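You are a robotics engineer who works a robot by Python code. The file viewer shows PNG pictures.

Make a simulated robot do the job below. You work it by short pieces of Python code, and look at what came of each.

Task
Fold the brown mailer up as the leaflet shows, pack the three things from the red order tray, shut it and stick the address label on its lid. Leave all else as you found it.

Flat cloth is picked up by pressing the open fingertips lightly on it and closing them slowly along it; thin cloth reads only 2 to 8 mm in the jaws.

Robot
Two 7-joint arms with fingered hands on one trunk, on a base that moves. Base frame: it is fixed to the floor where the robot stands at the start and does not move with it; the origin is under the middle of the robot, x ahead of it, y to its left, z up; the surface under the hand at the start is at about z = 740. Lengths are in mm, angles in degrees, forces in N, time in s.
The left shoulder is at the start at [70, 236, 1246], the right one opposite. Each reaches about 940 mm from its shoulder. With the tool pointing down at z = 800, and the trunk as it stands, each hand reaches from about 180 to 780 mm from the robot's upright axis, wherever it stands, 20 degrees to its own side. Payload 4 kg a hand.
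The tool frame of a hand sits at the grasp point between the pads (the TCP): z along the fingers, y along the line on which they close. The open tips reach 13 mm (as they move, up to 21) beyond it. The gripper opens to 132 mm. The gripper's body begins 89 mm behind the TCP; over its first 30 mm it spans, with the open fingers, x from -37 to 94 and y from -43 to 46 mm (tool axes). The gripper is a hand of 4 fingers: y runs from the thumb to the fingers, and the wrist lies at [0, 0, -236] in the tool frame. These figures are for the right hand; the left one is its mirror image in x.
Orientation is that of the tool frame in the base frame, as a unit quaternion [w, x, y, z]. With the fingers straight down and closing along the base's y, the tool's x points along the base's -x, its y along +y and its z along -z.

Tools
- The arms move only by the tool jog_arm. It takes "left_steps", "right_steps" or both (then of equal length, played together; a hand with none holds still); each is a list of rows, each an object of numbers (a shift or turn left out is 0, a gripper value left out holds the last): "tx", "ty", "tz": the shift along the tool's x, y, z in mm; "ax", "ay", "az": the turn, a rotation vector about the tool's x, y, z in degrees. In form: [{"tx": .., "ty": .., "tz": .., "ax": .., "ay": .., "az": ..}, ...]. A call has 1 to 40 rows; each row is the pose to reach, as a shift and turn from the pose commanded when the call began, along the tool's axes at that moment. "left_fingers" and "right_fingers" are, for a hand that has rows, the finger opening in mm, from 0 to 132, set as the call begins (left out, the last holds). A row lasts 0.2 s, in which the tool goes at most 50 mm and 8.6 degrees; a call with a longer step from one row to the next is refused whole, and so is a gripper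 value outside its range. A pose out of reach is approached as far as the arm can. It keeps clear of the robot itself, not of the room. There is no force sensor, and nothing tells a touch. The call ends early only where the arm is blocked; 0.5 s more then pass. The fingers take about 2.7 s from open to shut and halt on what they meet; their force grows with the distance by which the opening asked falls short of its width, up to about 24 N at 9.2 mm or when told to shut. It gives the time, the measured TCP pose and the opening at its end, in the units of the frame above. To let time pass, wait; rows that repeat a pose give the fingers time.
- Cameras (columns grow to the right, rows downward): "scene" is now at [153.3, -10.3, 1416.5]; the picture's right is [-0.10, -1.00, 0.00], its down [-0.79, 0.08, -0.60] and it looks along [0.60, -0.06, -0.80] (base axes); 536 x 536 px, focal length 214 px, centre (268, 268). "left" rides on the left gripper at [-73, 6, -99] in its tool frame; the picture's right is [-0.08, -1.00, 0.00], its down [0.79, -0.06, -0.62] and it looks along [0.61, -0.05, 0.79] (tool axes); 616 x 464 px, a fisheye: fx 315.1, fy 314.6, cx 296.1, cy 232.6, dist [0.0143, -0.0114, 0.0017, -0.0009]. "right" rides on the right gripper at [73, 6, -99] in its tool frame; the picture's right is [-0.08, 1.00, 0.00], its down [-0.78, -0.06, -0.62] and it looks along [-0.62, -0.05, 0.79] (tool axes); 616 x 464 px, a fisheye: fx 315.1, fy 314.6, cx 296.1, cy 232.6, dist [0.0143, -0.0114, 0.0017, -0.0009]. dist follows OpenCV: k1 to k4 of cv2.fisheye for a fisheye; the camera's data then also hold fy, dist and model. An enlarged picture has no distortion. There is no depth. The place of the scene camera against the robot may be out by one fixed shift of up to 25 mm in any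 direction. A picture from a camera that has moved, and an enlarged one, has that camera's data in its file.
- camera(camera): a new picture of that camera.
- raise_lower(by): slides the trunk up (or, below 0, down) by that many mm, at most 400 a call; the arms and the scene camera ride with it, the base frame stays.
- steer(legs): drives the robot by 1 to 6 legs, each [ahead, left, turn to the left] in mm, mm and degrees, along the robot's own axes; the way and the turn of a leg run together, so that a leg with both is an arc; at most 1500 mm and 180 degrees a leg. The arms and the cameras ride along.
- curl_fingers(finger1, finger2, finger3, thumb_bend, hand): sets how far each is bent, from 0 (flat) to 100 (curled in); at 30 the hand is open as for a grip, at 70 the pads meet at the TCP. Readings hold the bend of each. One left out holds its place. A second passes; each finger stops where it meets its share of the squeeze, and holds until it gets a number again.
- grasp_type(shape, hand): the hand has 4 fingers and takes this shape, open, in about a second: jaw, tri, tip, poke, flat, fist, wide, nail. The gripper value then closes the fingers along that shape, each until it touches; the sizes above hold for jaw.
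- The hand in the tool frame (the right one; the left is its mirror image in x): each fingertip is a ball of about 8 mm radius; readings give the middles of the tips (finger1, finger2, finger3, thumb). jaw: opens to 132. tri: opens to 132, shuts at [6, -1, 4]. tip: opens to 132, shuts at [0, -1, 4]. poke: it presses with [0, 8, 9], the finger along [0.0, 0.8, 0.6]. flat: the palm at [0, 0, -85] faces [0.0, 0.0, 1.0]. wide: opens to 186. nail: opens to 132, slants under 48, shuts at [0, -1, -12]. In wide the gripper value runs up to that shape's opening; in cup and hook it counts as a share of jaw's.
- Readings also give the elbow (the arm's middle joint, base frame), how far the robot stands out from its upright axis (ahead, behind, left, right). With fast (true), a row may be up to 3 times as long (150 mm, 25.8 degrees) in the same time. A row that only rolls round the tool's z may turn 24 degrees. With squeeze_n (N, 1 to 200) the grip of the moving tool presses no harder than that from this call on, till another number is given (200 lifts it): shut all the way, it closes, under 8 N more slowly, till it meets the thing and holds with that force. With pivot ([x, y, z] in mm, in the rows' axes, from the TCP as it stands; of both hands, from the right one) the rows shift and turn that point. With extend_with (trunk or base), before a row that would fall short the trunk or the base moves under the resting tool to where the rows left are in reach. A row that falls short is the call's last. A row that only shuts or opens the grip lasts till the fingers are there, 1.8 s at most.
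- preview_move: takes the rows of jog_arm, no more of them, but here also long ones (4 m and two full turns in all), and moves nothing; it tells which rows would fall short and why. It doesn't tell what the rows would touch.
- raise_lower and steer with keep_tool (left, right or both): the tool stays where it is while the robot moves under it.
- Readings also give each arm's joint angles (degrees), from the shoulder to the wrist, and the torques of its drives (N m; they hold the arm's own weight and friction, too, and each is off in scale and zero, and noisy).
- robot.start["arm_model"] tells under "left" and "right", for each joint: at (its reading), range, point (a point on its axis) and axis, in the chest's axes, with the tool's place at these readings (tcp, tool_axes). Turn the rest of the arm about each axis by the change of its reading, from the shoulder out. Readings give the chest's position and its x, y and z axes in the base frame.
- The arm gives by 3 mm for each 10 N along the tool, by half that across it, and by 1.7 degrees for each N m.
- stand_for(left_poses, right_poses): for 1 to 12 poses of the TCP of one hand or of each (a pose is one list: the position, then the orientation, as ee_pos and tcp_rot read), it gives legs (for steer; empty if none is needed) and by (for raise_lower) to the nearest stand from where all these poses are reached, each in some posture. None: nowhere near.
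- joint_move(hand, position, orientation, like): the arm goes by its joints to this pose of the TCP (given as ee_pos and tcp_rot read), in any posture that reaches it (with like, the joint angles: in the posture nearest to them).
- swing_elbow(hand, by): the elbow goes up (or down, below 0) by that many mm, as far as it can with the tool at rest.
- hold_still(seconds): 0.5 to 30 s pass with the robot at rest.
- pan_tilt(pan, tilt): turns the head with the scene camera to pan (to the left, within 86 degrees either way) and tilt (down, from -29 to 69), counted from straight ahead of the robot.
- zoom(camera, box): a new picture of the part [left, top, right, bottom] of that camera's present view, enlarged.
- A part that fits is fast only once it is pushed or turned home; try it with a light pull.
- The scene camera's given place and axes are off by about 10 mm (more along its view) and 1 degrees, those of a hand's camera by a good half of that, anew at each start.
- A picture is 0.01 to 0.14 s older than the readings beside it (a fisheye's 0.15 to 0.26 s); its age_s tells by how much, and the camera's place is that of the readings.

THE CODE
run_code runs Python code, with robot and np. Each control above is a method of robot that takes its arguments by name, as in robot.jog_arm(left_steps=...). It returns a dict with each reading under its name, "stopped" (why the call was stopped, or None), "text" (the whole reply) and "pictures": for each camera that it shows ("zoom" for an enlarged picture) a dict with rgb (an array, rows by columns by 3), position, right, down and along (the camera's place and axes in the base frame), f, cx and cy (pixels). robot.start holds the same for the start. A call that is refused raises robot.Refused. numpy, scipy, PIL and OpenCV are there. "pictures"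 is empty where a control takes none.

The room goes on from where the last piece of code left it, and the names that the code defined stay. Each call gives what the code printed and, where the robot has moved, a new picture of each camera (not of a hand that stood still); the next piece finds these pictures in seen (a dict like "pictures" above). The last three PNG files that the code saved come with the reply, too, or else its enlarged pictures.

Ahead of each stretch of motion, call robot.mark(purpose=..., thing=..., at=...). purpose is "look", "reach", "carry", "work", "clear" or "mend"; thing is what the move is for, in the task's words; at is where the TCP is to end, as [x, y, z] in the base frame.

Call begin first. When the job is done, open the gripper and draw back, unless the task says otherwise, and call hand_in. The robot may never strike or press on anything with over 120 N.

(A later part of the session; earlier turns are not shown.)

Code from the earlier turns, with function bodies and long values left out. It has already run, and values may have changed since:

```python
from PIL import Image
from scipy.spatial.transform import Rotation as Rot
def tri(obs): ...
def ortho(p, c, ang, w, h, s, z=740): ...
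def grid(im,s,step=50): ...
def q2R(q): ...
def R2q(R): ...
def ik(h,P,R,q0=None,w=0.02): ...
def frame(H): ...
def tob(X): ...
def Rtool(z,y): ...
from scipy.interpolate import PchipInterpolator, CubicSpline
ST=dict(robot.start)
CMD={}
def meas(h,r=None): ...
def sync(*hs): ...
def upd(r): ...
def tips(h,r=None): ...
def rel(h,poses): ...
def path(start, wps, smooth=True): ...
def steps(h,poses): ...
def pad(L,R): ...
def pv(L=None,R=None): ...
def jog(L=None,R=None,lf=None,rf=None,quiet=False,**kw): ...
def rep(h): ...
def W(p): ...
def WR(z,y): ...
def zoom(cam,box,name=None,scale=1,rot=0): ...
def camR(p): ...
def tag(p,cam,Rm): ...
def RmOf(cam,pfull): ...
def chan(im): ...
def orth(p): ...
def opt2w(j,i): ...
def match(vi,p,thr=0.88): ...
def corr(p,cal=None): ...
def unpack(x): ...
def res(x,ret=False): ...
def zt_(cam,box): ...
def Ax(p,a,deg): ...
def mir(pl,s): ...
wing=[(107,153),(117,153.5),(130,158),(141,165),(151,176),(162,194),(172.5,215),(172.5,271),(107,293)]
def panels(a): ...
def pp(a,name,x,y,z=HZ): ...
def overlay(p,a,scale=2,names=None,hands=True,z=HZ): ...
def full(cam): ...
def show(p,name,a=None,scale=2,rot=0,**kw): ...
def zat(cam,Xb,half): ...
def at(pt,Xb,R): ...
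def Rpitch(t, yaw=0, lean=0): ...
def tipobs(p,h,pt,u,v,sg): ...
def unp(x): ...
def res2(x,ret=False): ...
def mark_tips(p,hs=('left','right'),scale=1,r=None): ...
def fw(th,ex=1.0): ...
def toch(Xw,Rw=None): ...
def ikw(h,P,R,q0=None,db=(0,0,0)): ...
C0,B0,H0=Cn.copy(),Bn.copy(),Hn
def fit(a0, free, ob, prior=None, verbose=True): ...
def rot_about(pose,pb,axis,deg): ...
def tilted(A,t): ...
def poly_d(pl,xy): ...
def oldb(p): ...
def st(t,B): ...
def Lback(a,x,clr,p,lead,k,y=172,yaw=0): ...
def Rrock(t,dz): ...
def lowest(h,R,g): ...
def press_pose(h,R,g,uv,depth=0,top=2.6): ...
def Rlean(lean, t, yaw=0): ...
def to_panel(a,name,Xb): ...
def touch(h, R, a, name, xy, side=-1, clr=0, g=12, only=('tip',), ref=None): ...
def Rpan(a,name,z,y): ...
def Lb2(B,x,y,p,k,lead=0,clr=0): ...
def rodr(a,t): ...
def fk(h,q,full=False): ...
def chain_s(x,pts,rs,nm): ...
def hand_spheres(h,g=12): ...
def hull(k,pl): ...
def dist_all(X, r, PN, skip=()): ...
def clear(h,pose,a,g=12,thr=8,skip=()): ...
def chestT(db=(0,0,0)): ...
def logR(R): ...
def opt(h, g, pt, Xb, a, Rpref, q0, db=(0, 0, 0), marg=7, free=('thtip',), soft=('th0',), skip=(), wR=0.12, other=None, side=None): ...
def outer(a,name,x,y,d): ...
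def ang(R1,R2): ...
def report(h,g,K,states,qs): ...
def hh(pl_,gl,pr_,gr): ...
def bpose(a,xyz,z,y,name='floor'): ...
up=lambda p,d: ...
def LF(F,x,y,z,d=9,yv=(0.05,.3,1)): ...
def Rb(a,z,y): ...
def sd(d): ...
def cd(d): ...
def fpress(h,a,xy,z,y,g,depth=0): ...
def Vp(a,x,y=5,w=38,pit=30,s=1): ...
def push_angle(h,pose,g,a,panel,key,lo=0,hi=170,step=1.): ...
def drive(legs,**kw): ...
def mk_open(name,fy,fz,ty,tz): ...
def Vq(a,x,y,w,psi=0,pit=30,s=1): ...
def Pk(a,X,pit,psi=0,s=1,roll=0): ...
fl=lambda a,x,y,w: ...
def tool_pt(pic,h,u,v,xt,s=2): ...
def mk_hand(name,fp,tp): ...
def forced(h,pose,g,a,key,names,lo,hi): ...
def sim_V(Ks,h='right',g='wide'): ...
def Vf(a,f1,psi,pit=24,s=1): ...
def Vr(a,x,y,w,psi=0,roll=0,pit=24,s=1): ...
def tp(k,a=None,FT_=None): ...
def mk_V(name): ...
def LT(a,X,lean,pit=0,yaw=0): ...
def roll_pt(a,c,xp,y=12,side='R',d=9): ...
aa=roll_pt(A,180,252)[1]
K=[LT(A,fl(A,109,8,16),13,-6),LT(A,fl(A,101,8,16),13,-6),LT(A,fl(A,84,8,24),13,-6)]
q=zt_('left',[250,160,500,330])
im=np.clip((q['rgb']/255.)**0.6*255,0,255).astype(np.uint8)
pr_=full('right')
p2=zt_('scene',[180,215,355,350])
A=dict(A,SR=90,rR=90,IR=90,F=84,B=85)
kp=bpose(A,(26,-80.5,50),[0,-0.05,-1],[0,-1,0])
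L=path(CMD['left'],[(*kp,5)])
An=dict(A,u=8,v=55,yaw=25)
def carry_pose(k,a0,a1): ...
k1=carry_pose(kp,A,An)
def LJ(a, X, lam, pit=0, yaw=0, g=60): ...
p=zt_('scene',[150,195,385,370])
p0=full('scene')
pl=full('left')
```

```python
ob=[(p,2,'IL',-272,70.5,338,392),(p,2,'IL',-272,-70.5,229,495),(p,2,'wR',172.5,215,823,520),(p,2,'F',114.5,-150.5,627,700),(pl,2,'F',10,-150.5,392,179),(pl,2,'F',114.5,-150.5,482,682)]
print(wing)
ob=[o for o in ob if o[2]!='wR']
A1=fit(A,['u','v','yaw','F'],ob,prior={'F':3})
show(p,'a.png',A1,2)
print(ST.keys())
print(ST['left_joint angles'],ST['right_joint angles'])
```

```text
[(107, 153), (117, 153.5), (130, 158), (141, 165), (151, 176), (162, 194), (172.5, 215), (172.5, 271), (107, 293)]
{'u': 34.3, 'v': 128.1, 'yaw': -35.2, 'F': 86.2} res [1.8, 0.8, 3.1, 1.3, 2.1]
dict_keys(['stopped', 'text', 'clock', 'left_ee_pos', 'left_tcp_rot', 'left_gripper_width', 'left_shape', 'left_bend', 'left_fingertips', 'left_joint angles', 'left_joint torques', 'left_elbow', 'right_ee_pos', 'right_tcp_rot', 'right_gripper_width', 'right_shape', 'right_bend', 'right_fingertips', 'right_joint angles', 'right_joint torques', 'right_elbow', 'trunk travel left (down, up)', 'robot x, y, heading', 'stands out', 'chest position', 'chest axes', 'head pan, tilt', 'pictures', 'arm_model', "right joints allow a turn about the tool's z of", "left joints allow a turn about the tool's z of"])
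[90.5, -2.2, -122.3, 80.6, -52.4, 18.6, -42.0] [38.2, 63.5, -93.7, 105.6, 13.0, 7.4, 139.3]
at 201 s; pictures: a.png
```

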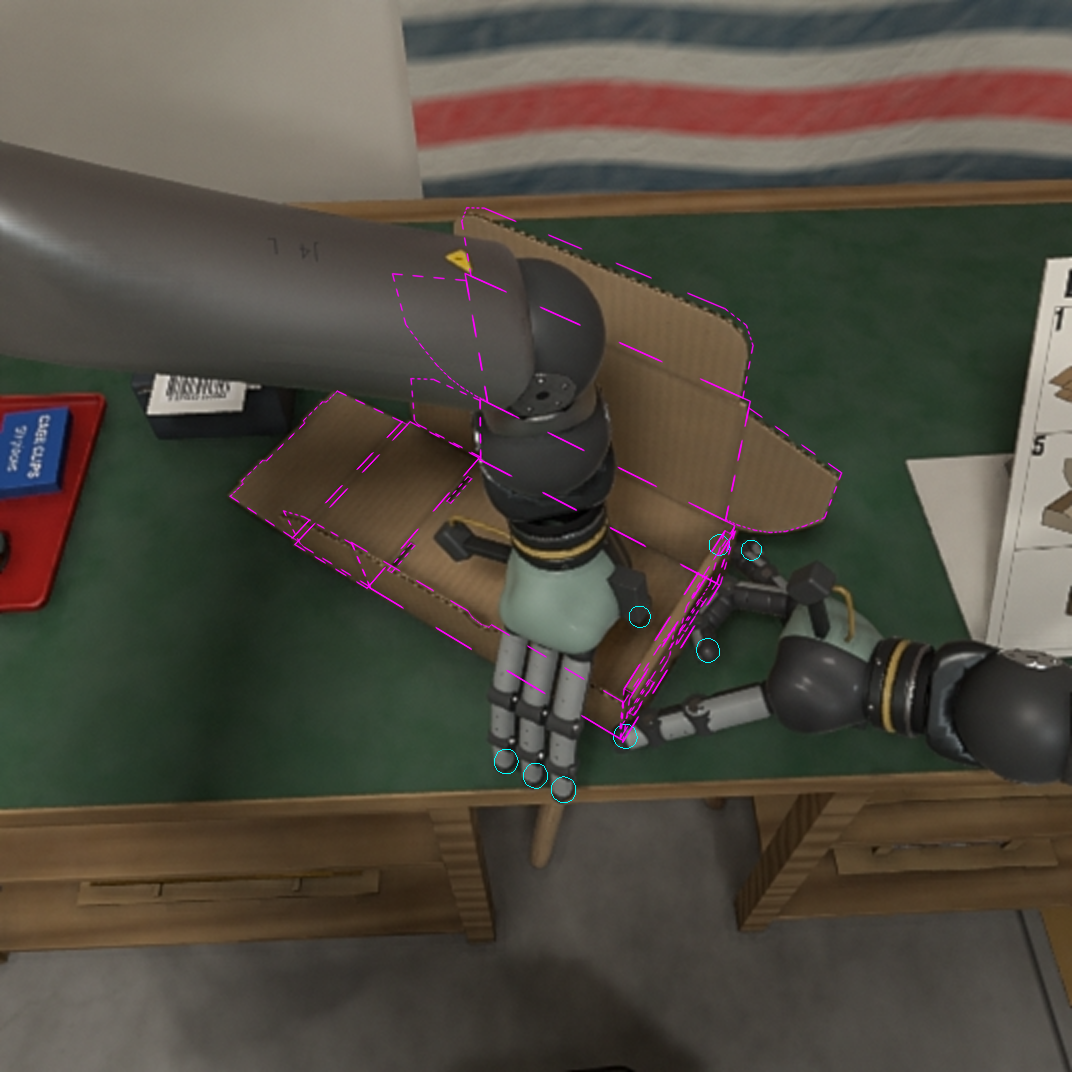

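```python
A=dict(A1,yaw=-35.0,F=85.5)
print(ST['right_shape'],ST['left_shape'],ST['right_bend'])
kp=bpose(A,(30,-80.7,50),[0,-0.07,-1],[0,-1,0])
Lp=path(CMD['left'],[(*kp,5)])
for i,(k,g) in enumerate(zip(Lp,[126,116,106,96,86])): print(i,clear('left',k,A,g))
print(clear('left',kp,A,4))
An=dict(A,u=8,v=55,yaw=25)
# box path
def mixA(a0,a1,s,sy): return dict(a0,u=a0['u']+(a1['u']-a0['u'])*s,v=a0['v']+(a1['v']-a0['v'])*s,yaw=a0['yaw']+(a1['yaw']-a0['yaw'])*sy)
Am=dict(A,u=A['u']+22,v=A['v']-25,yaw=-33)
corner=np.array([-187,294,10.])
for a in [A,Am]+[mixA(Am,An,s,s) for s in (.1,.2,.3,.5,.7,1)]:
    k=carry_pose(kp,A,a)
    print({x:round(a[x]) for x in ('u','v','yaw')},'disp corner in box',to_panel(a,'floor',corner).round(),'tips',[pp(a,'IL',-272,y,0)[:2].round().tolist() for y in (70,-70)],ikw('left',*k)[0].round(),tob(k[0]).round())
for nm,k in [('camF',fpress('right',An,(25,0),[-sd(15),0,-cd(15)],[-1,0,0],30)),('camF0',fpress('right',An,(25,0),[0,0,-1],[-1,0,0],30)),('camIn',fpress('right',An,(55,0),[0,0,-1],[0,1,0],66)),('camIn lean',fpress('right',An,(40,0),[-sd(20),0,-cd(20)],[0,1,0],66))]:
    print(nm,ikw('right',*k),clear('right',k,An,30 if 'F' in nm else 66,12))
```

```text
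fingers jaw [100.0, 19.0, 0.0, 20.0]
0 {}
1 {}
2 {}
3 {}
4 {}
{'F': ('thtip', -1)}
{'u': 34, 'v': 128, 'yaw': -35} disp corner in box [-276.    9.   10.] tips [[-148.0, 341.0], [-229.0, 227.0]] [  91.   -0. -118.   85.  -64.    7.  -43.] [13. 45. 50.]
{'u': 56, 'v': 103, 'yaw': -33} disp corner in box [-308.   28.   10.] tips [[-134.0, 310.0], [-210.0, 193.0]] [  91.   -3. -118.   87.  -65.    6.  -36.] [38. 19. 50.]
{'u': 51, 'v': 98, 'yaw': -27} disp corner in box [-302.   65.   10.] tips [[-158.0, 285.0], [-222.0, 160.0]] [  91.   -3. -118.   88.  -64.    5.  -30.] [41. 13. 50.]
{'u': 47, 'v': 93, 'yaw': -21} disp corner in box [-291.  101.   10.] tips [[-181.0, 258.0], [-232.0, 128.0]] [  91.   -3. -117.   89.  -64.    5.  -23.] [45.  7. 50.]
{'u': 42, 'v': 89, 'yaw': -16} disp corner in box [-276.  136.   10.] tips [[-201.0, 229.0], [-239.0, 94.0]] [  90.   -3. -117.   89.  -64.    5.  -17.] [49.  3. 50.]
{'u': 32, 'v': 79, 'yaw': -4} disp corner in box [-234.  199.   10.] tips [[-234.0, 168.0], [-244.0, 28.0]] [  90.   -3. -116.   90.  -64.    4.   -4.] [56. -4. 50.]
{'u': 22, 'v': 69, 'yaw': 8} disp corner in box [-178.  250.   10.] tips [[-256.0, 103.0], [-238.0, -36.0]] [  90.   -3. -116.   90.  -64.    4.    7.] [63. -7. 50.]
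{'u': 8, 'v': 55, 'yaw': 25} disp corner in box [-76. 299.  10.] tips [[-268.0, 3.0], [-209.0, -123.0]] [  89.   -3. -115.   90.  -63.    3.   25.] [69. -5. 50.]
camF (array([  79.19310801,   23.72839503, -106.92345742,   89.40850915,
        -58.25280285,    1.37765562,   43.45857501]), np.float64(0.0), np.float64(0.0), array([343.,  -8., 432.]), array([ 86.,  91., 250.])) {'floor': ('thtip', 0), 'lid': ('sidebox', 11), 'tuck': ('wrist', 9), 'table': ('thtip', 3)}
camF0 (array([  85.01665674,   12.11360198, -115.76050153,   88.75099743,
        -63.12167852,   -4.10446576,   55.57961224]), np.float64(0.0), np.float64(0.0), array([274.,   8., 459.]), array([ 31.,  66., 252.])) {'floor': ('f1tip', 0), 'lid': ('sidebox', 11), 'tuck': ('wrist', 9), 'table': ('f1tip', 3)}
camIn (array([  81.64942644,   17.24986523, -110.2892441 ,   88.16407772,
        -67.03541131,   -7.05748672,  139.73042409]), np.float64(0.0), np.float64(0.0), array([305.,   3., 443.]), array([ 58.,  78., 252.])) {'floor': ('f1tip', 0), 'tuck': ('wrist', 9), 'table': ('f1tip', 3)}
camIn lean (array([  74.77290837,   28.43915745, -100.45470306,   87.67265011,
        -59.74884971,    3.62261008,  126.36400794]), np.float64(0.0), np.float64(0.0), array([370., -21., 413.]), array([118., 106., 246.])) {'floor': ('f3tip', 0), 'table': ('f3tip', 3)}
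at 201 s; pictures: none, as the robot has not moved
```

```python
kp=bpose(A,(30,-80.7,50),[0,-0.03,-1],[0,-1,0])
Lp=path(CMD['left'],[(*kp,5)])
print(steps('left',Lp))
robot.mark(purpose='reach',thing='brown mailer (front wall)',at=kp[0].round().tolist())
r=jog(L=Lp+[kp]*3,lf=0)
print(ST['clock'])
```

```text
(np.float64(11.7), np.float64(2.7))
left tcp [ 9.3 45.6 50.1] err [-3.2  0.8 -0.2] rot err [0.1 0.1 0.3] open 83.0 q [96, -1, -125, 90, -56, 7, -38] 
    tips [[-36.3, 20.4, 47.0], [-16.0, 8.1, 45.9], [1.9, -5.9, 45.8], [40.1, 91.2, 44.8]] bend [46.0, 48.0, 46.0, 43.0]
203.5
at 204 s; pictures: scene, left
```

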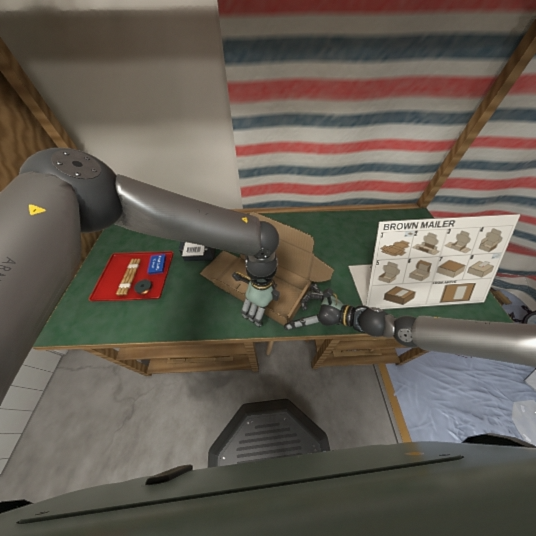

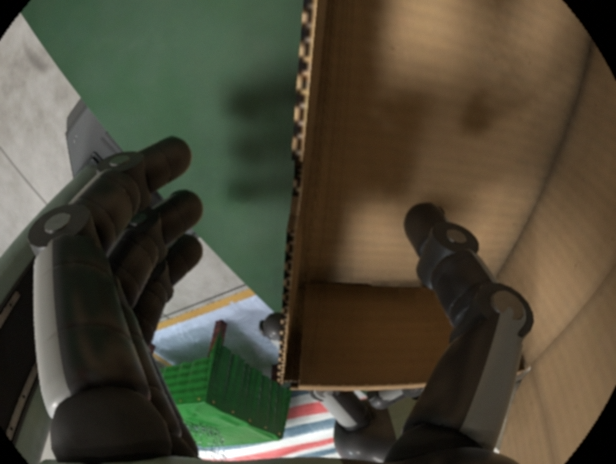

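```python
r=jog(L=[kp],lf=0,squeeze_n=200)
print(ST['clock'],r['text'][:300])
```

```text
left tcp [ 9.2 45.3 50. ] err [-3.4  0.5 -0.3] rot err [0.1 0.1 0.3] open 5.6 q [96, -1, -125, 90, -56, 7, -38] 
    tips [[-14.0, 52.7, 45.4], [5.6, 40.2, 44.2], [23.7, 26.2, 45.3], [18.6, 58.2, 45.6]] bend [70.0, 70.0, 70.0, 65.0]
206.3 clock: 206.3
left_ee_pos: [539.3, -198.1, 791.2]
left_tcp_rot: [-0.008, -0.618, 0.786, 0.012]
left_gripper_width: 5.6
left_shape: jaw
left_bend: [70.0, 70.0, 70.0, 65.0]
left_fingertips: [[-23.3, 7.0, 4.9], [-0.1, 6.1, 6.0], [22.8, 7.4, 4.9], [0.4, -16.1, 3.9]]
left_joint angles: [96.1, -0.7, -124.6
at 206 s; pictures: scene, left
```

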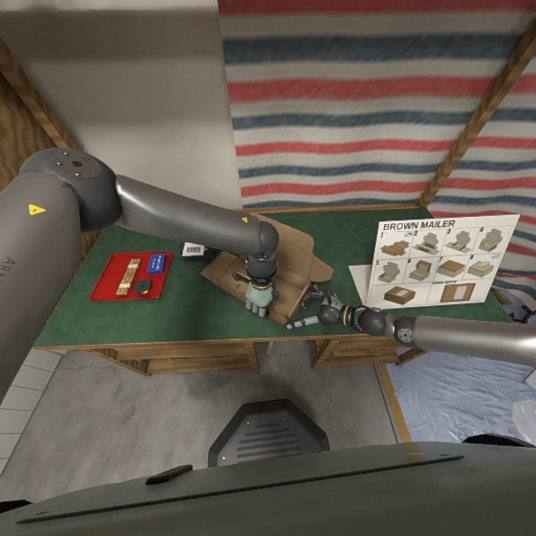

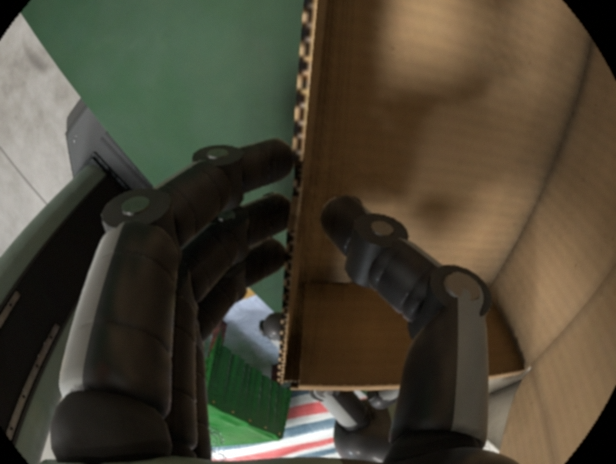

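```python
R1=path(CMD['right'],[(*Vr(A,175,4,55,1.5,0),3)])
print(steps('right',R1),[clear('right',k,A,'V') for k in R1])
An=dict(A,u=8,v=55,yaw=25)
def boxpath(a0,wps):
    ts=np.cumsum([0]+[w[1] for w in wps]); V=np.array([[a[k] for k in('u','v','yaw')] for a in [a0]+[w[0] for w in wps]],float)
    return [dict(a0,u=x[0],v=x[1],yaw=x[2]) for x in PchipInterpolator(ts,V)(np.arange(1,ts[-1]+1))]
BP=boxpath(A,[(dict(A,u=A['u']+5,v=A['v']-5),1),(dict(A,u=A['u']+16,v=A['v']-26,yaw=-29),2),(dict(An,yaw=22,u=10,v=57),8),(An,1)])
Lc=[carry_pose(kp,A,a) for a in BP]
kR=fpress('right',An,(45,-8),[0,0.03,-1],[-1,0,0],50,0)
print(clear('right',kR,An,50,15))
hov=bpose(An,(190,-30,150),[-0.35,0.03,-1],[-1,0,0])
Rc=path(R1[-1],[(*bpose(A,(215,20,120),[-0.9,0,-1],[-0.5,1,0]),4),(*hov,12)])
print(steps('left',Lc))
q=ST['right_joint angles']
for i,k in enumerate(Rc):
    a=BP[min(i,len(BP)-1)]; q,ep,er,el,wr=ikw('right',*k,q)
    print(i,tob(k[0]).round(),clear('right',k,a,100,20),hh(Lc[min(i,len(Lc)-1)],4,k,100),q.round(),ep,to_panel(a,'floor',corner).round())
pr=R1[-1]
print([round(np.degrees(Rot.from_matrix(a[1].T@b[1]).magnitude()),1) for a,b in zip([pr]+Rc,Rc)])
```

```text
(np.float64(23.0), np.float64(0.6)) [{}, {}, {}]
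{'floor': ('f1tip', 0), 'eFR': ('th2', 7), 'eBR': ('th2', 14), 'SR': ('th2', 9), 'rR': ('th2', 9), 'IR': ('th2', 3), 'table': ('f1tip', 3)}
(np.float64(15.6), np.float64(7.6))
0 [194.  26.  76.] {'wR': ('f1tip', 10)} ('sidebox', 'thtip', 118) [ -2.  75. -44. 119.  -5.   5. 131.] 0.0 [-283.   10.   10.]
1 [207.  23.  95.] {'wR': ('f10', 3)} ('sidebox', 'thtip', 112) [ -5.  79. -37. 124. -12.  -0. 132.] 0.0 [-294.   25.   10.]
2 [217.  21. 111.] {'wR': ('f10', 5)} ('sidebox', 'thtip', 106) [  0.  83. -36. 128. -20.  -5. 133.] 0.0 [-301.   53.   10.]
3 [222.  21. 120.] {'wR': ('f2tip', 10)} ('sidebox', 'thtip', 104) [ -8.  77. -18. 130. -37. -11. 133.] 0.0 [-297.   85.   10.]
4 [223.  23. 125.] {'wR': ('f2tip', 17)} ('wrist', 'cam', 102) [  1.  79. -25. 128. -38.  -5. 125.] 0.0 [-285.  124.   10.]
5 [224.  27. 129.] {} ('wrist', 'cam', 100) [ 14.  80. -36. 125. -41.  -1. 116.] 0.0 [-263.  166.   10.]
6 [224.  30. 133.] {} ('sidebox', 'f1tip', 96) [ 30.  80. -50. 123. -43.   4. 108.] 0.0 [-232.  206.   10.]
7 [225.  35. 137.] {} ('sidebox', 'f1tip', 83) [ 45.  79. -63. 120. -47.   8.  99.] 0.0 [-196.  240.   10.]
8 [225.  40. 140.] {} ('sidebox', 'f1tip', 70) [ 56.  77. -73. 117. -50.  11.  90.] 0.0 [-157.  266.   10.]
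9 [224.  47. 143.] {} ('sidebox', 'f1tip', 59) [ 67.  74. -81. 114. -54.  13.  81.] 0.0 [-122.  283.   10.]
10 [222.  54. 145.] {} ('sidebox', 'f1tip', 50) [ 75.  70. -89. 111. -56.  15.  72.] 0.0 [-94. 294.  10.]
11 [219.  63. 147.] {} ('sidebox', 'f1tip', 43) [ 82.  66. -95. 109. -58.  17.  64.] 0.0 [-76. 299.  10.]
12 [215.  72. 148.] {} ('sidebox', 'f1tip', 39) [  88.   62. -101.  106.  -60.   18.   55.] 0.0 [-76. 299.  10.]
13 [210.  83. 149.] {} ('sidebox', 'f1tip', 38) [  92.   57. -105.  103.  -61.   19.   47.] 0.0 [-76. 299.  10.]
14 [202.  95. 150.] {} ('sidebox', 'f1tip', 37) [  96.   53. -109.  100.  -62.   19.   39.] 0.0 [-76. 299.  10.]
15 [193. 108. 150.] {} ('sidebox', 'f1tip', 38) [  98.   47. -112.   98.  -62.   19.   31.] 0.0 [-76. 299.  10.]
[np.float64(7.7), np.float64(7.7), np.float64(7.7), np.float64(7.7), np.float64(10.6), np.float64(10.6), np.float64(10.6), np.float64(10.6), np.float64(10.6), np.float64(10.6), np.float64(10.6), np.float64(10.6), np.float64(10.6), np.float64(10.6), np.float64(10.6), np.float64(10.6)]
at 206 s; pictures: none, as the robot has not moved
```

```python
R1=path(CMD['right'],[(*Vr(A,200,-8,62,1.5,0,34),4)])
Rfull=path(R1[-1],[(*bpose(A,(228,10,125),[-0.8,0,-1],[-0.55,1,0]),5),(*hov,15)])
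print(steps('right',R1),[clear('right',k,A,'V') for k in R1])
print([round(np.degrees(Rot.from_matrix(a[1].T@b[1]).magnitude()),1) for a,b in zip([R1[-1]]+Rfull,Rfull)])
ok=True
for i,k in enumerate(Rfull[:12]):
    c=clear('right',k,BP[i],100,8); d=hh(Lc[i],4,k,100)
    if c or d[2]<25: print(i,c,d); ok=False
if ok and max(np.degrees(Rot.from_matrix(a[1].T@b[1]).magnitude()) for a,b in zip([R1[-1]]+Rfull,Rfull))<8.6:
    robot.mark(purpose='clear',thing='brown mailer',at=R1[-1][0].round().tolist())
    jog(R=R1)
    print('left open',ST['left_gripper_width'],ST['left_fingertips'])
```

```text
(np.float64(24.0), np.float64(2.5)) [{}, {}, {}, {}]
[np.float64(5.6), np.float64(5.6), np.float64(5.6), np.float64(5.6), np.float64(5.6), np.float64(8.3), np.float64(8.3), np.float64(8.3), np.float64(8.3), np.float64(8.3), np.float64(8.3), np.float64(8.3), np.float64(8.3), np.float64(8.3), np.float64(8.3), np.float64(8.3), np.float64(8.3), np.float64(8.3), np.float64(8.3), np.float64(8.3)]
right tcp [190.5   7.8  61. ] err [-3.   1.  -1.3] rot err [0.4 0.1 0.4] open 68.9 q [38, 80, -94, 122, 6, -1, 139] 
    tips [[198.5, -23.3, 104.2], [228.5, 73.4, 57.9], [267.9, 81.5, 50.2], [144.9, -73.5, 64.2]] bend [100.0, 28.0, 0.0, 30.0]
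left open 0.0 [[-23.3, 2.0, 4.9], [-0.6, 4.0, 3.8], [21.9, 4.8, 6.2], [-0.1, -11.2, 3.2]]
at 208 s; pictures: scene, right, left
```

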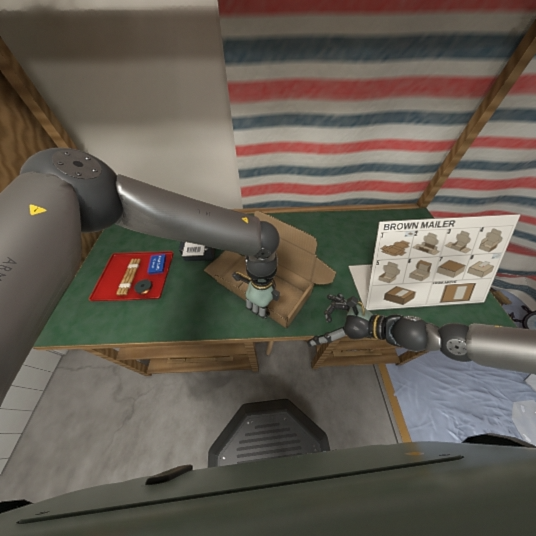

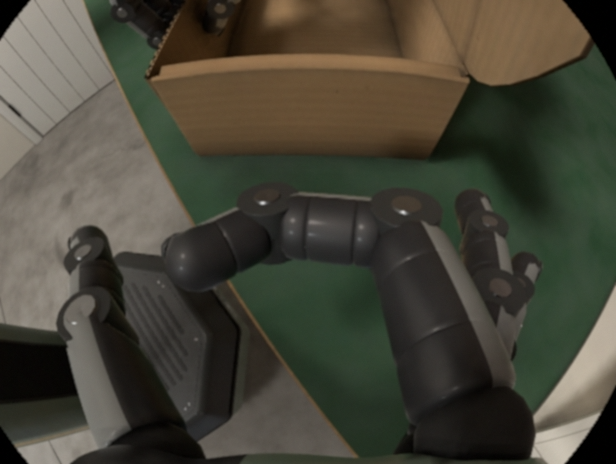

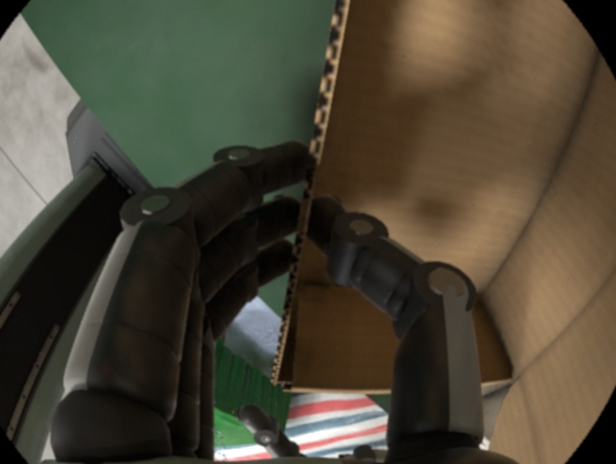

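```python
p=zt_('scene',[180,205,355,345]); show(p,'a.png',A,2)
pr_=full('right'); show(pr_,'b.png',A,2)
```

```text
at 208 s; pictures: a.png, b.png
```

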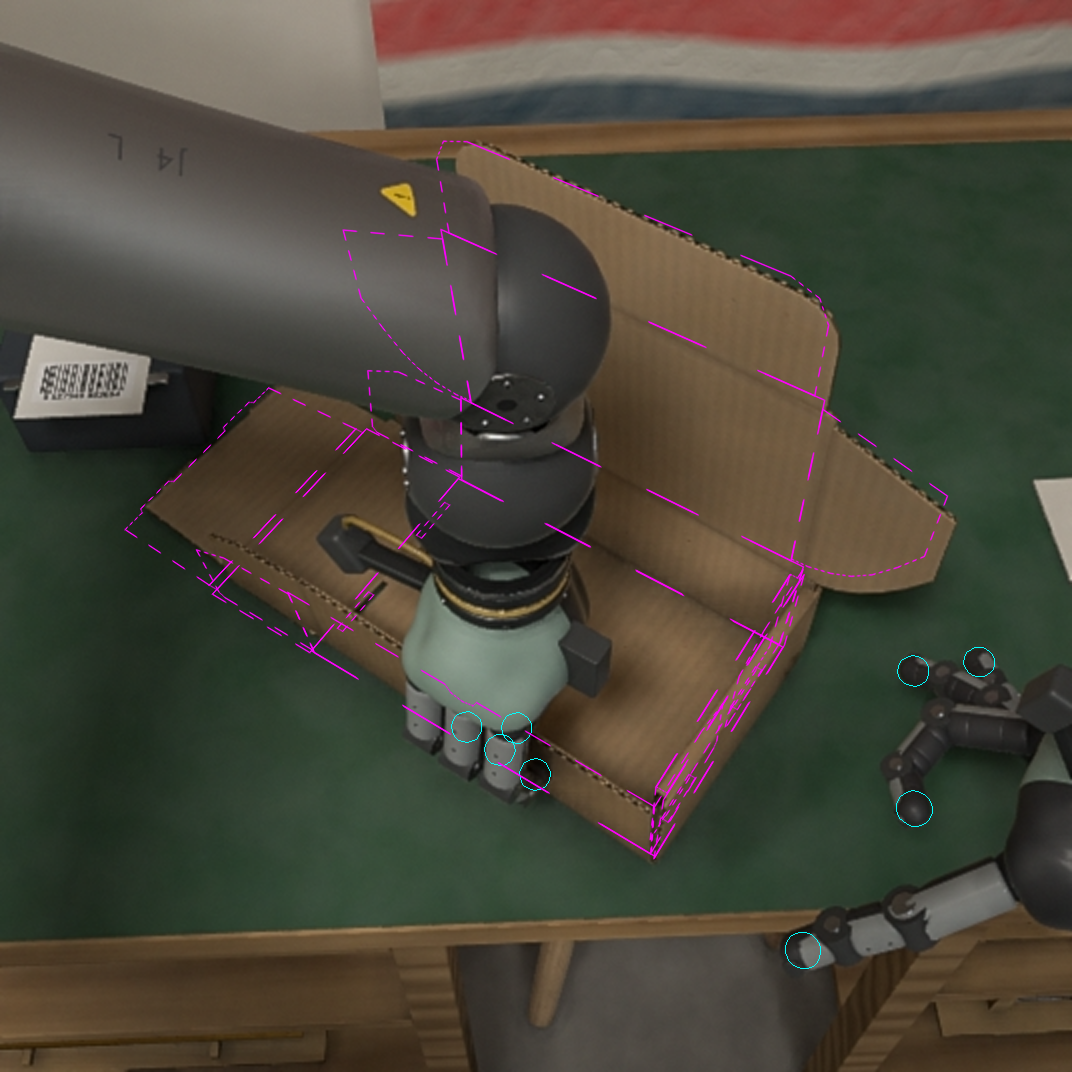

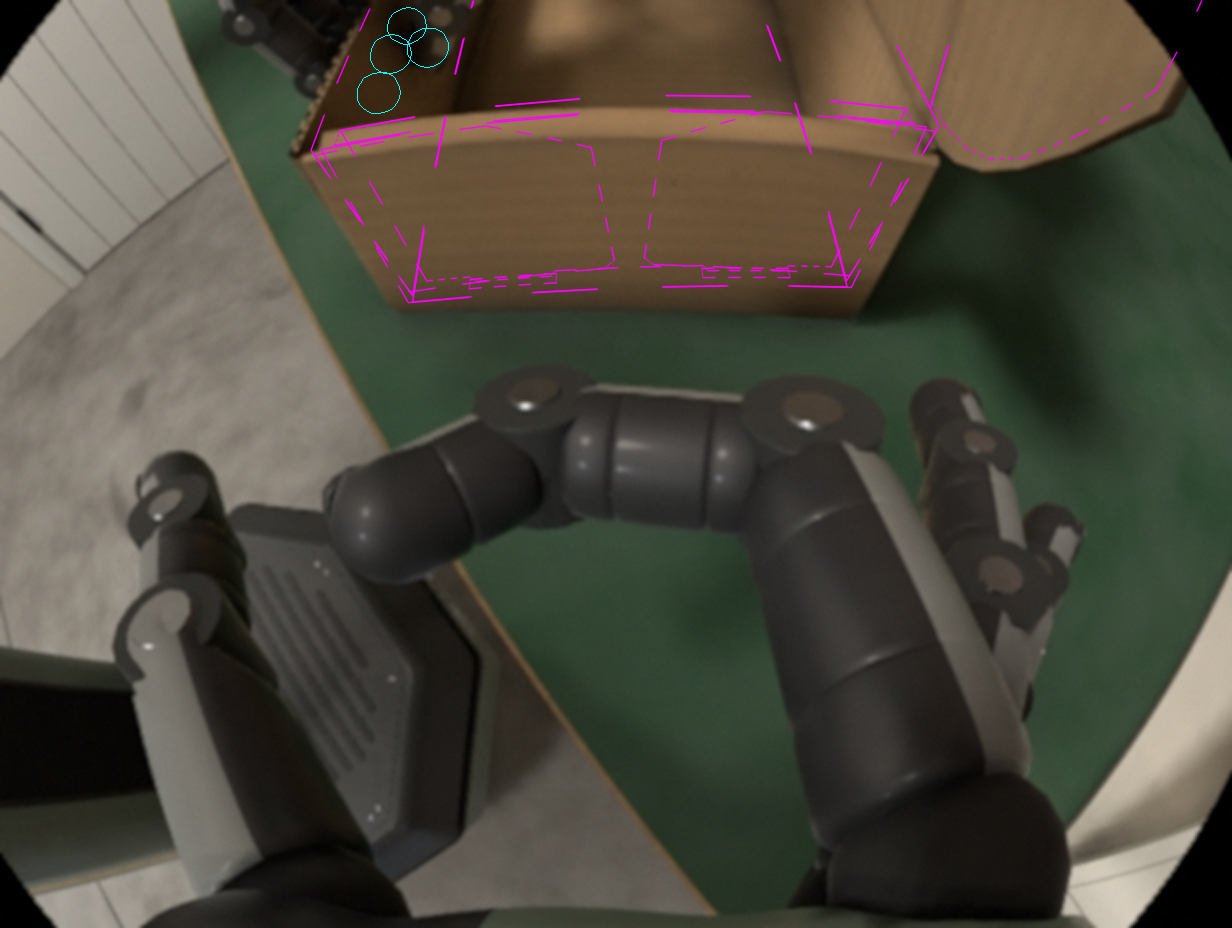

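```python
ob=[(p,2,'IL',-272,-70.5,143,509),(p,2,'SR',117,-77.5,655,861,0),(p,2,'F',114.5,-150.5,652,812),(p,2,'wR',172.5,215,934,580),(p,2,'wR',172.5,271,956,519),
    (pr_,2,'SR',117,-77.5,403,311,0),(pr_,2,'SR',117,77.5,855,319,0),(pr_,2,'SR',193,-77.5,303,161,0),(pr_,2,'SR',193,77.5,939,162,0)]
A=fit(A,['u','v','yaw','F','lid','wR'],ob,prior={'F':3,'lid':3,'wR':3})
An=dict(A,u=8,v=55,yaw=25)
BP=boxpath(A,[(dict(A,u=A['u']+4,v=A['v']-5),1),(dict(A,u=A['u']+12,v=A['v']-26,yaw=A['yaw']+6),2),(dict(An,yaw=22,u=10,v=57),8),(An,1)])
Lc=[carry_pose(kp,A,a) for a in BP]
print(steps('left',Lc),[to_panel(a,'floor',corner)[:2].round().tolist() for a in BP])
ok=steps('left',Lc)[1]<8.6
for i,k in enumerate(Rfull[:12]):
    c=clear('right',k,BP[i],100,4); d=hh(Lc[i],4,k,100)
    if c or d[2]<25: print(i,c,d); ok=False
if ok:
    robot.mark(purpose='carry',thing='brown mailer',at=Lc[-1][0].round().tolist())
    jog(L=Lc,R=Rfull[:12],rf=44,squeeze_n=200)
    A=dict(An)
    p=zt_('scene',[160,215,355,360]); show(p,'a.png',A,2)
```

```text
{'u': 41.9, 'v': 128.5, 'yaw': -38.1, 'F': 84.0, 'lid': 10.9, 'wR': 3.5} res [3.8, 1.7, 0.3, 0.5, 0.9, 0.5, 2.0, 2.8, 2.2]
(np.float64(15.3), np.float64(8.1)) [[-288.0, -10.0], [-299.0, 6.0], [-306.0, 34.0], [-304.0, 68.0], [-293.0, 110.0], [-271.0, 156.0], [-240.0, 199.0], [-201.0, 237.0], [-160.0, 264.0], [-123.0, 283.0], [-94.0, 294.0], [-76.0, 299.0]]
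left tcp [65.7 -7.5 49.7] err [-3.7  1.5 -0.6] rot err [ 0.   0.3 -0.3] open 0.0 q [87, -3, -112, 92, -68, -3, 28] 
    tips [[46.1, -20.3, 45.0], [67.1, -11.4, 46.0], [88.4, -0.4, 44.9], [60.4, 2.3, 46.2]] bend [72.0, 72.0, 71.0, 68.0]
right tcp [226.8  36.9 143.2] err [-2.4  1.1 -0.1] rot err [0.4 0.3 0.4] open 44.3 q [64, 77, -78, 119, -53, 10, 84] 
    tips [[193.1, 37.4, 160.7], [205.6, 55.8, 153.4], [217.3, 75.0, 146.4], [244.0, 18.1, 126.2]] bend [56.0, 57.0, 56.0, 56.0]
at 210 s; pictures: scene, right, left, a.png
```

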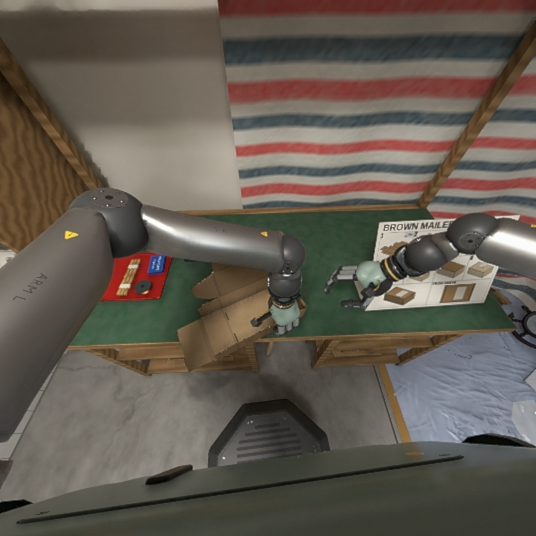

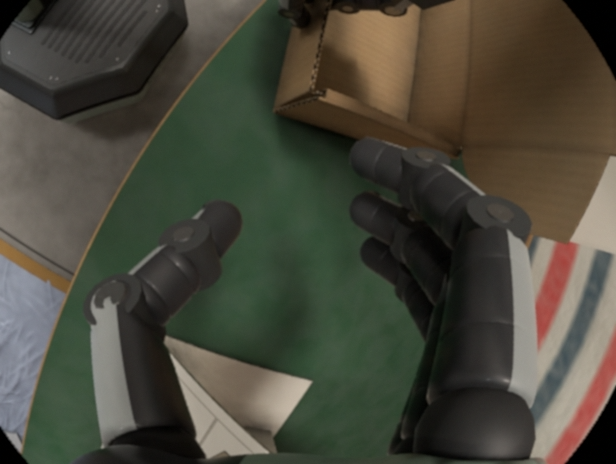

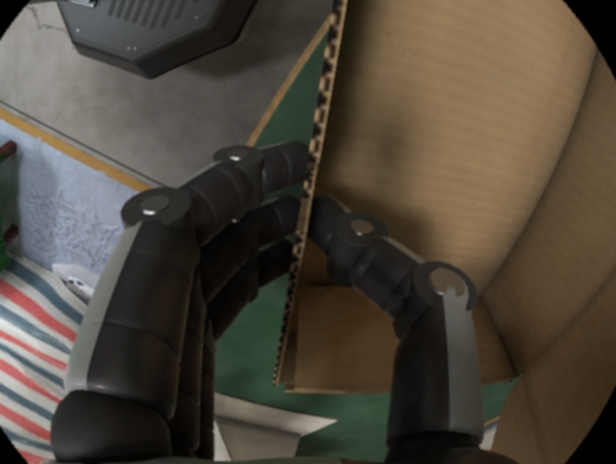

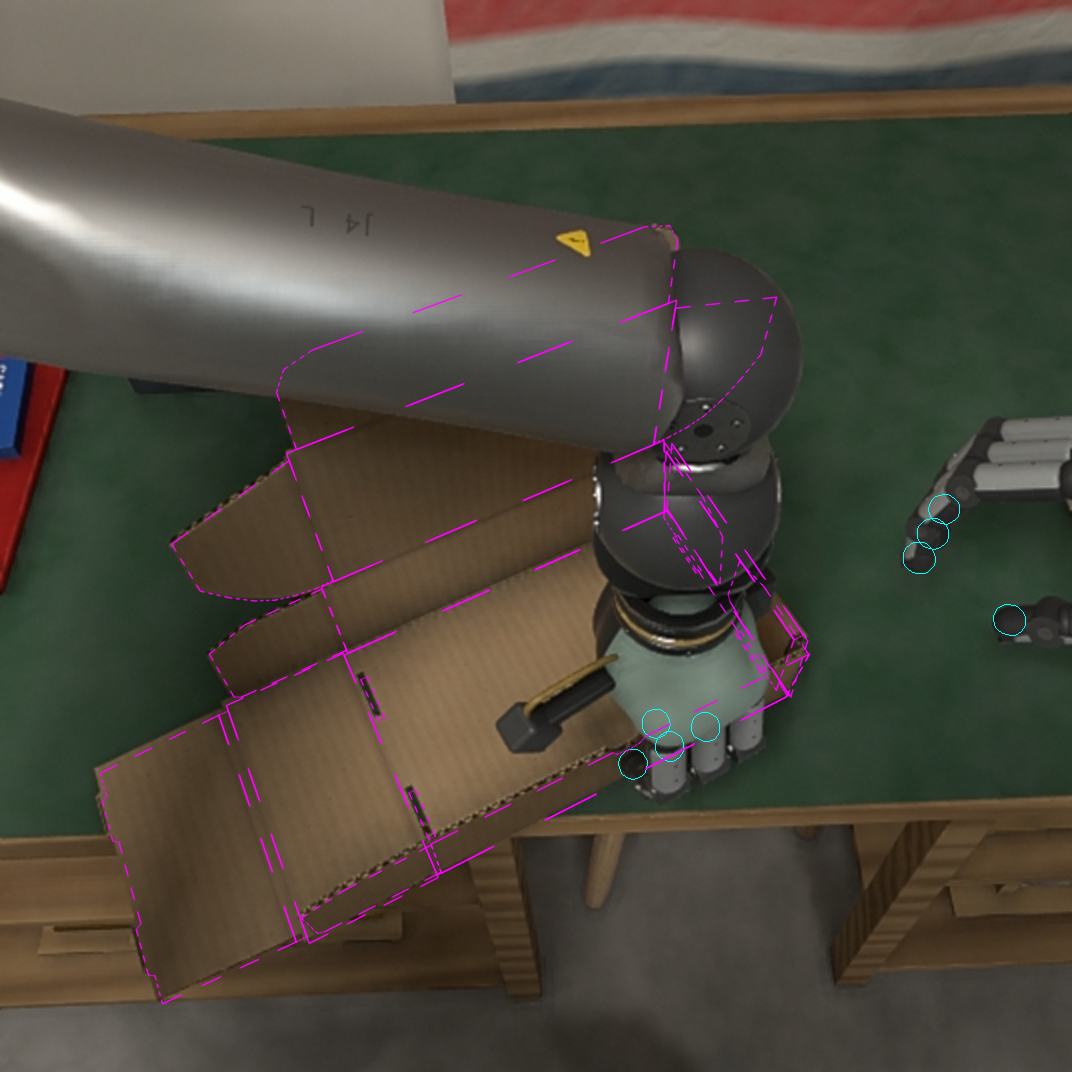

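```python
ob=[(p,2,'IL',-272,-70.5,162,1001),(p,2,'IL',-272,70.5,95,769),(p,2,'wL',-172.5,215,199,591),(p,2,'wL',-172.5,271,170,544),(p,2,'SR',117,-77.5,790,696,0),(p,2,'eBL',-186.5,134,209,655),(p,2,'floor',-117,76,346,654)]
A=fit(A,['u','v','yaw','lid','wL'],ob,prior={'F':3,'lid':3,'wL':3})
def LV(a,x,y,w,lx=0,ly=0,yaw=0):
    # left hand from above, fingers at the front; lx: lean so that the tips lead in +x; ly: tips lead in +y
    return bpose(a,(x,y,w),[sd(lx),sd(ly),-cd(lx)],[sd(yaw),-cd(yaw),0])
def sim(h,poses,gs,a,keys,kR=None,gR=44,thr=6):
    a=dict(a); q=ST[h+'_joint angles']
    for i,(k,g) in enumerate(zip(poses,gs)):
        s=''
        for key in keys:
            e,l=push_angle(h,k,g,a,key,key,a.get(key,0),181,2.); a[key]=e; s+=f' {key}={e:.0f} {l}'
        q,ep,er,_,_=ikw(h,*k,q)
        print(i,to_panel(a,'floor',tob(k[0])).round().astype(int).tolist(),g,s,clear(h,k,a,g,thr,skip=keys),hh(k,g,kR,gR) if kR else '',q.round().astype(int).tolist(),ep)
    return a
kR=fpress('right',A,(40,-8),[0,0.03,-1],[-1,0,0],44,0)
print(to_panel(A,'floor',tob(CMD['left'][0])))
L1=path(CMD['left'],[(*LV(A,-70,-80,52),3),(*LV(A,-185,-62,50,8),3),(*LV(A,-204,-10,48,12,4),2),(*LV(A,-197,27,48,12,6),1),(*LV(A,-160,27,48,12,6),2)])
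print(steps('left',L1))
a=sim('left',L1,[30,40,50,60,70,80,90,100,110,120,132],A,['eFL','eBL'],kR)
L2=path(L1[-1],[(*LV(A,-150,0,46,12,4),7),(*LV(A,-118,0,45,8,4),3),(*LV(A,-75,0,42,0,4),4)])
a=sim('left',L2,[122,112,102,92,82,72,62]+[60]*7,a,['eFL','eBL'],kR)
a=sim('left',[L2[-1]]*4,[70,80,90,100],a,['eFL','eBL'],kR)
```

```text
{'u': 7.4, 'v': 55.3, 'yaw': 24.9, 'lid': 11.1, 'wL': 5.2} res [1.2, 2.9, 0.4, 0.4, 0.7, 1.5, 2.0]
[ 29.15078501 -84.43850577  50.        ]
(np.float64(43.4), np.float64(2.8))
0 [-2, -84, 51] 30  eFL=0 None eBL=0 None {} ('wrist', 'wrist', -28) [90, 0, -117, 99, -63, -3, 31] 0.0
1 [-35, -83, 52] 40  eFL=0 None eBL=0 None {} ('wrist', 'wrist', -5) [91, 4, -118, 105, -63, -5, 31] 0.0
2 [-70, -80, 52] 50  eFL=0 None eBL=0 None {} ('wrist', 'wrist', 23) [91, 9, -119, 111, -63, -8, 30] 0.0
3 [-111, -78, 52] 60  eFL=0 None eBL=0 None {} ('sidebox', 'wrist', 64) [90, 19, -118, 119, -62, -15, 28] 0.0
4 [-155, -75, 51] 70  eFL=0 None eBL=0 None {} ('sidebox', 'wrist', 106) [86, 30, -117, 125, -63, -21, 21] 0.0
5 [-185, -62, 50] 80  eFL=0 None eBL=0 None {} ('sidebox', 'wrist', 137) [81, 41, -112, 128, -63, -24, 12] 0.0
6 [-198, -38, 49] 90  eFL=2 ('f30', [-177.0, -138.0]) eBL=0 None {} ('sidebox', 'wrist', 151) [78, 47, -108, 127, -62, -26, 4] 0.0
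7 [-204, -10, 48] 100  eFL=2 None eBL=0 None {} ('sidebox', 'wrist', 159) [74, 52, -103, 125, -61, -27, -3] 0.0
8 [-197, 27, 48] 110  eFL=2 None eBL=0 None {} ('f3tip', 'f12', 151) [74, 51, -102, 120, -60, -25, -6] 0.0
9 [-182, 37, 48] 120  eFL=2 None eBL=0 None {'wL': ('palm', -1)} ('f3tip', 'f12', 136) [76, 48, -103, 117, -60, -24, -6] 0.0
10 [-160, 27, 48] 132  eFL=2 None eBL=0 None {'wL': ('th2', 0)} ('f30', 'f12', 115) [77, 44, -105, 117, -60, -24, -2] 0.0
0 [-162, 23, 48] 122  eFL=2 None eBL=4 ('th1', [-167.0, 147.0]) {'wL': ('th2', 3)} ('f3tip', 'f12', 117) [77, 44, -105, 118, -60, -25, -1] 0.0
1 [-162, 19, 47] 112  eFL=2 None eBL=12 ('th1', [-166.0, 146.0]) {'wL': ('th2', 6)} ('f3tip', 'f12', 117) [77, 44, -105, 118, -60, -25, -1] 0.0
2 [-161, 15, 47] 102  eFL=2 None eBL=22 ('th1', [-167.0, 151.0]) {} ('f3tip', 'f12', 116) [77, 44, -105, 118, -60, -25, 0] 0.0
3 [-159, 11, 47] 92  eFL=2 None eBL=30 ('thtip', [-161.0, 121.0]) {} ('f3tip', 'f12', 115) [77, 44, -105, 119, -60, -25, 0] 0.0
4 [-157, 7, 47] 82  eFL=2 None eBL=40 ('thtip', [-161.0, 120.0]) {} ('f3tip', 'f12', 112) [77, 43, -105, 119, -60, -25, 1] 0.0
5 [-154, 4, 46] 72  eFL=2 None eBL=52 ('thtip', [-163.0, 118.0]) {} ('f3tip', 'f12', 109) [77, 42, -106, 119, -60, -24, 2] 0.0
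6 [-150, 0, 46] 62  eFL=2 None eBL=60 ('thtip', [-166.0, 116.0]) {} ('f3tip', 'f12', 105) [78, 42, -106, 119, -60, -24, 2] 0.0
7 [-142, -2, 46] 60  eFL=2 None eBL=70 ('thtip', [-164.0, 116.0]) {} ('sidebox', 'wrist', 96) [80, 38, -108, 118, -61, -23, 5] 0.0
8 [-130, -1, 45] 60  eFL=2 None eBL=84 ('thtip', [-157.0, 116.0]) {} ('sidebox', 'wrist', 81) [82, 34, -110, 116, -61, -22, 8] 0.0
9 [-118, 0, 45] 60  eFL=2 None eBL=102 ('thtip', [-153.0, 115.0]) {} ('sidebox', 'wrist', 66) [84, 31, -112, 114, -61, -20, 10] 0.0
10 [-107, 0, 44] 60  eFL=2 None eBL=120 ('th1', [-148.0, 135.0]) {} ('sidebox', 'wrist', 52) [86, 26, -114, 111, -62, -18, 13] 0.0
11 [-97, 0, 44] 60  eFL=2 None eBL=134 ('th1', [-152.0, 134.0]) {} ('sidebox', 'wrist', 38) [88, 22, -116, 109, -62, -15, 15] 0.0
12 [-86, 0, 43] 60  eFL=2 None eBL=146 ('th1', [-158.0, 133.0]) {} ('sidebox', 'palm', 24) [89, 18, -117, 106, -63, -12, 17] 0.0
13 [-75, 0, 42] 60  eFL=2 None eBL=152 ('th1', [-166.0, 133.0]) {} ('sidebox', 'palm', 9) [90, 14, -119, 103, -63, -10, 19] 0.0
0 [-75, 0, 42] 70  eFL=2 None eBL=156 ('th1', [-164.0, 133.0]) {} ('sidebox', 'palm', 9) [90, 14, -119, 103, -63, -10, 19] 0.0
1 [-75, 0, 42] 80  eFL=2 None eBL=160 ('th1', [-161.0, 134.0]) {} ('sidebox', 'palm', 9) [90, 14, -119, 103, -63, -10, 19] 0.0
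2 [-75, 0, 42] 90  eFL=2 None eBL=166 ('th1', [-159.0, 135.0]) {} ('sidebox', 'palm', 9) [90, 14, -119, 103, -63, -10, 19] 0.0
3 [-75, 0, 42] 100  eFL=2 None eBL=170 ('th1', [-157.0, 136.0]) {} ('sidebox', 'palm', 9) [90, 14, -119, 103, -63, -10, 19] 0.0
at 210 s; pictures: none, as the robot has not moved
```

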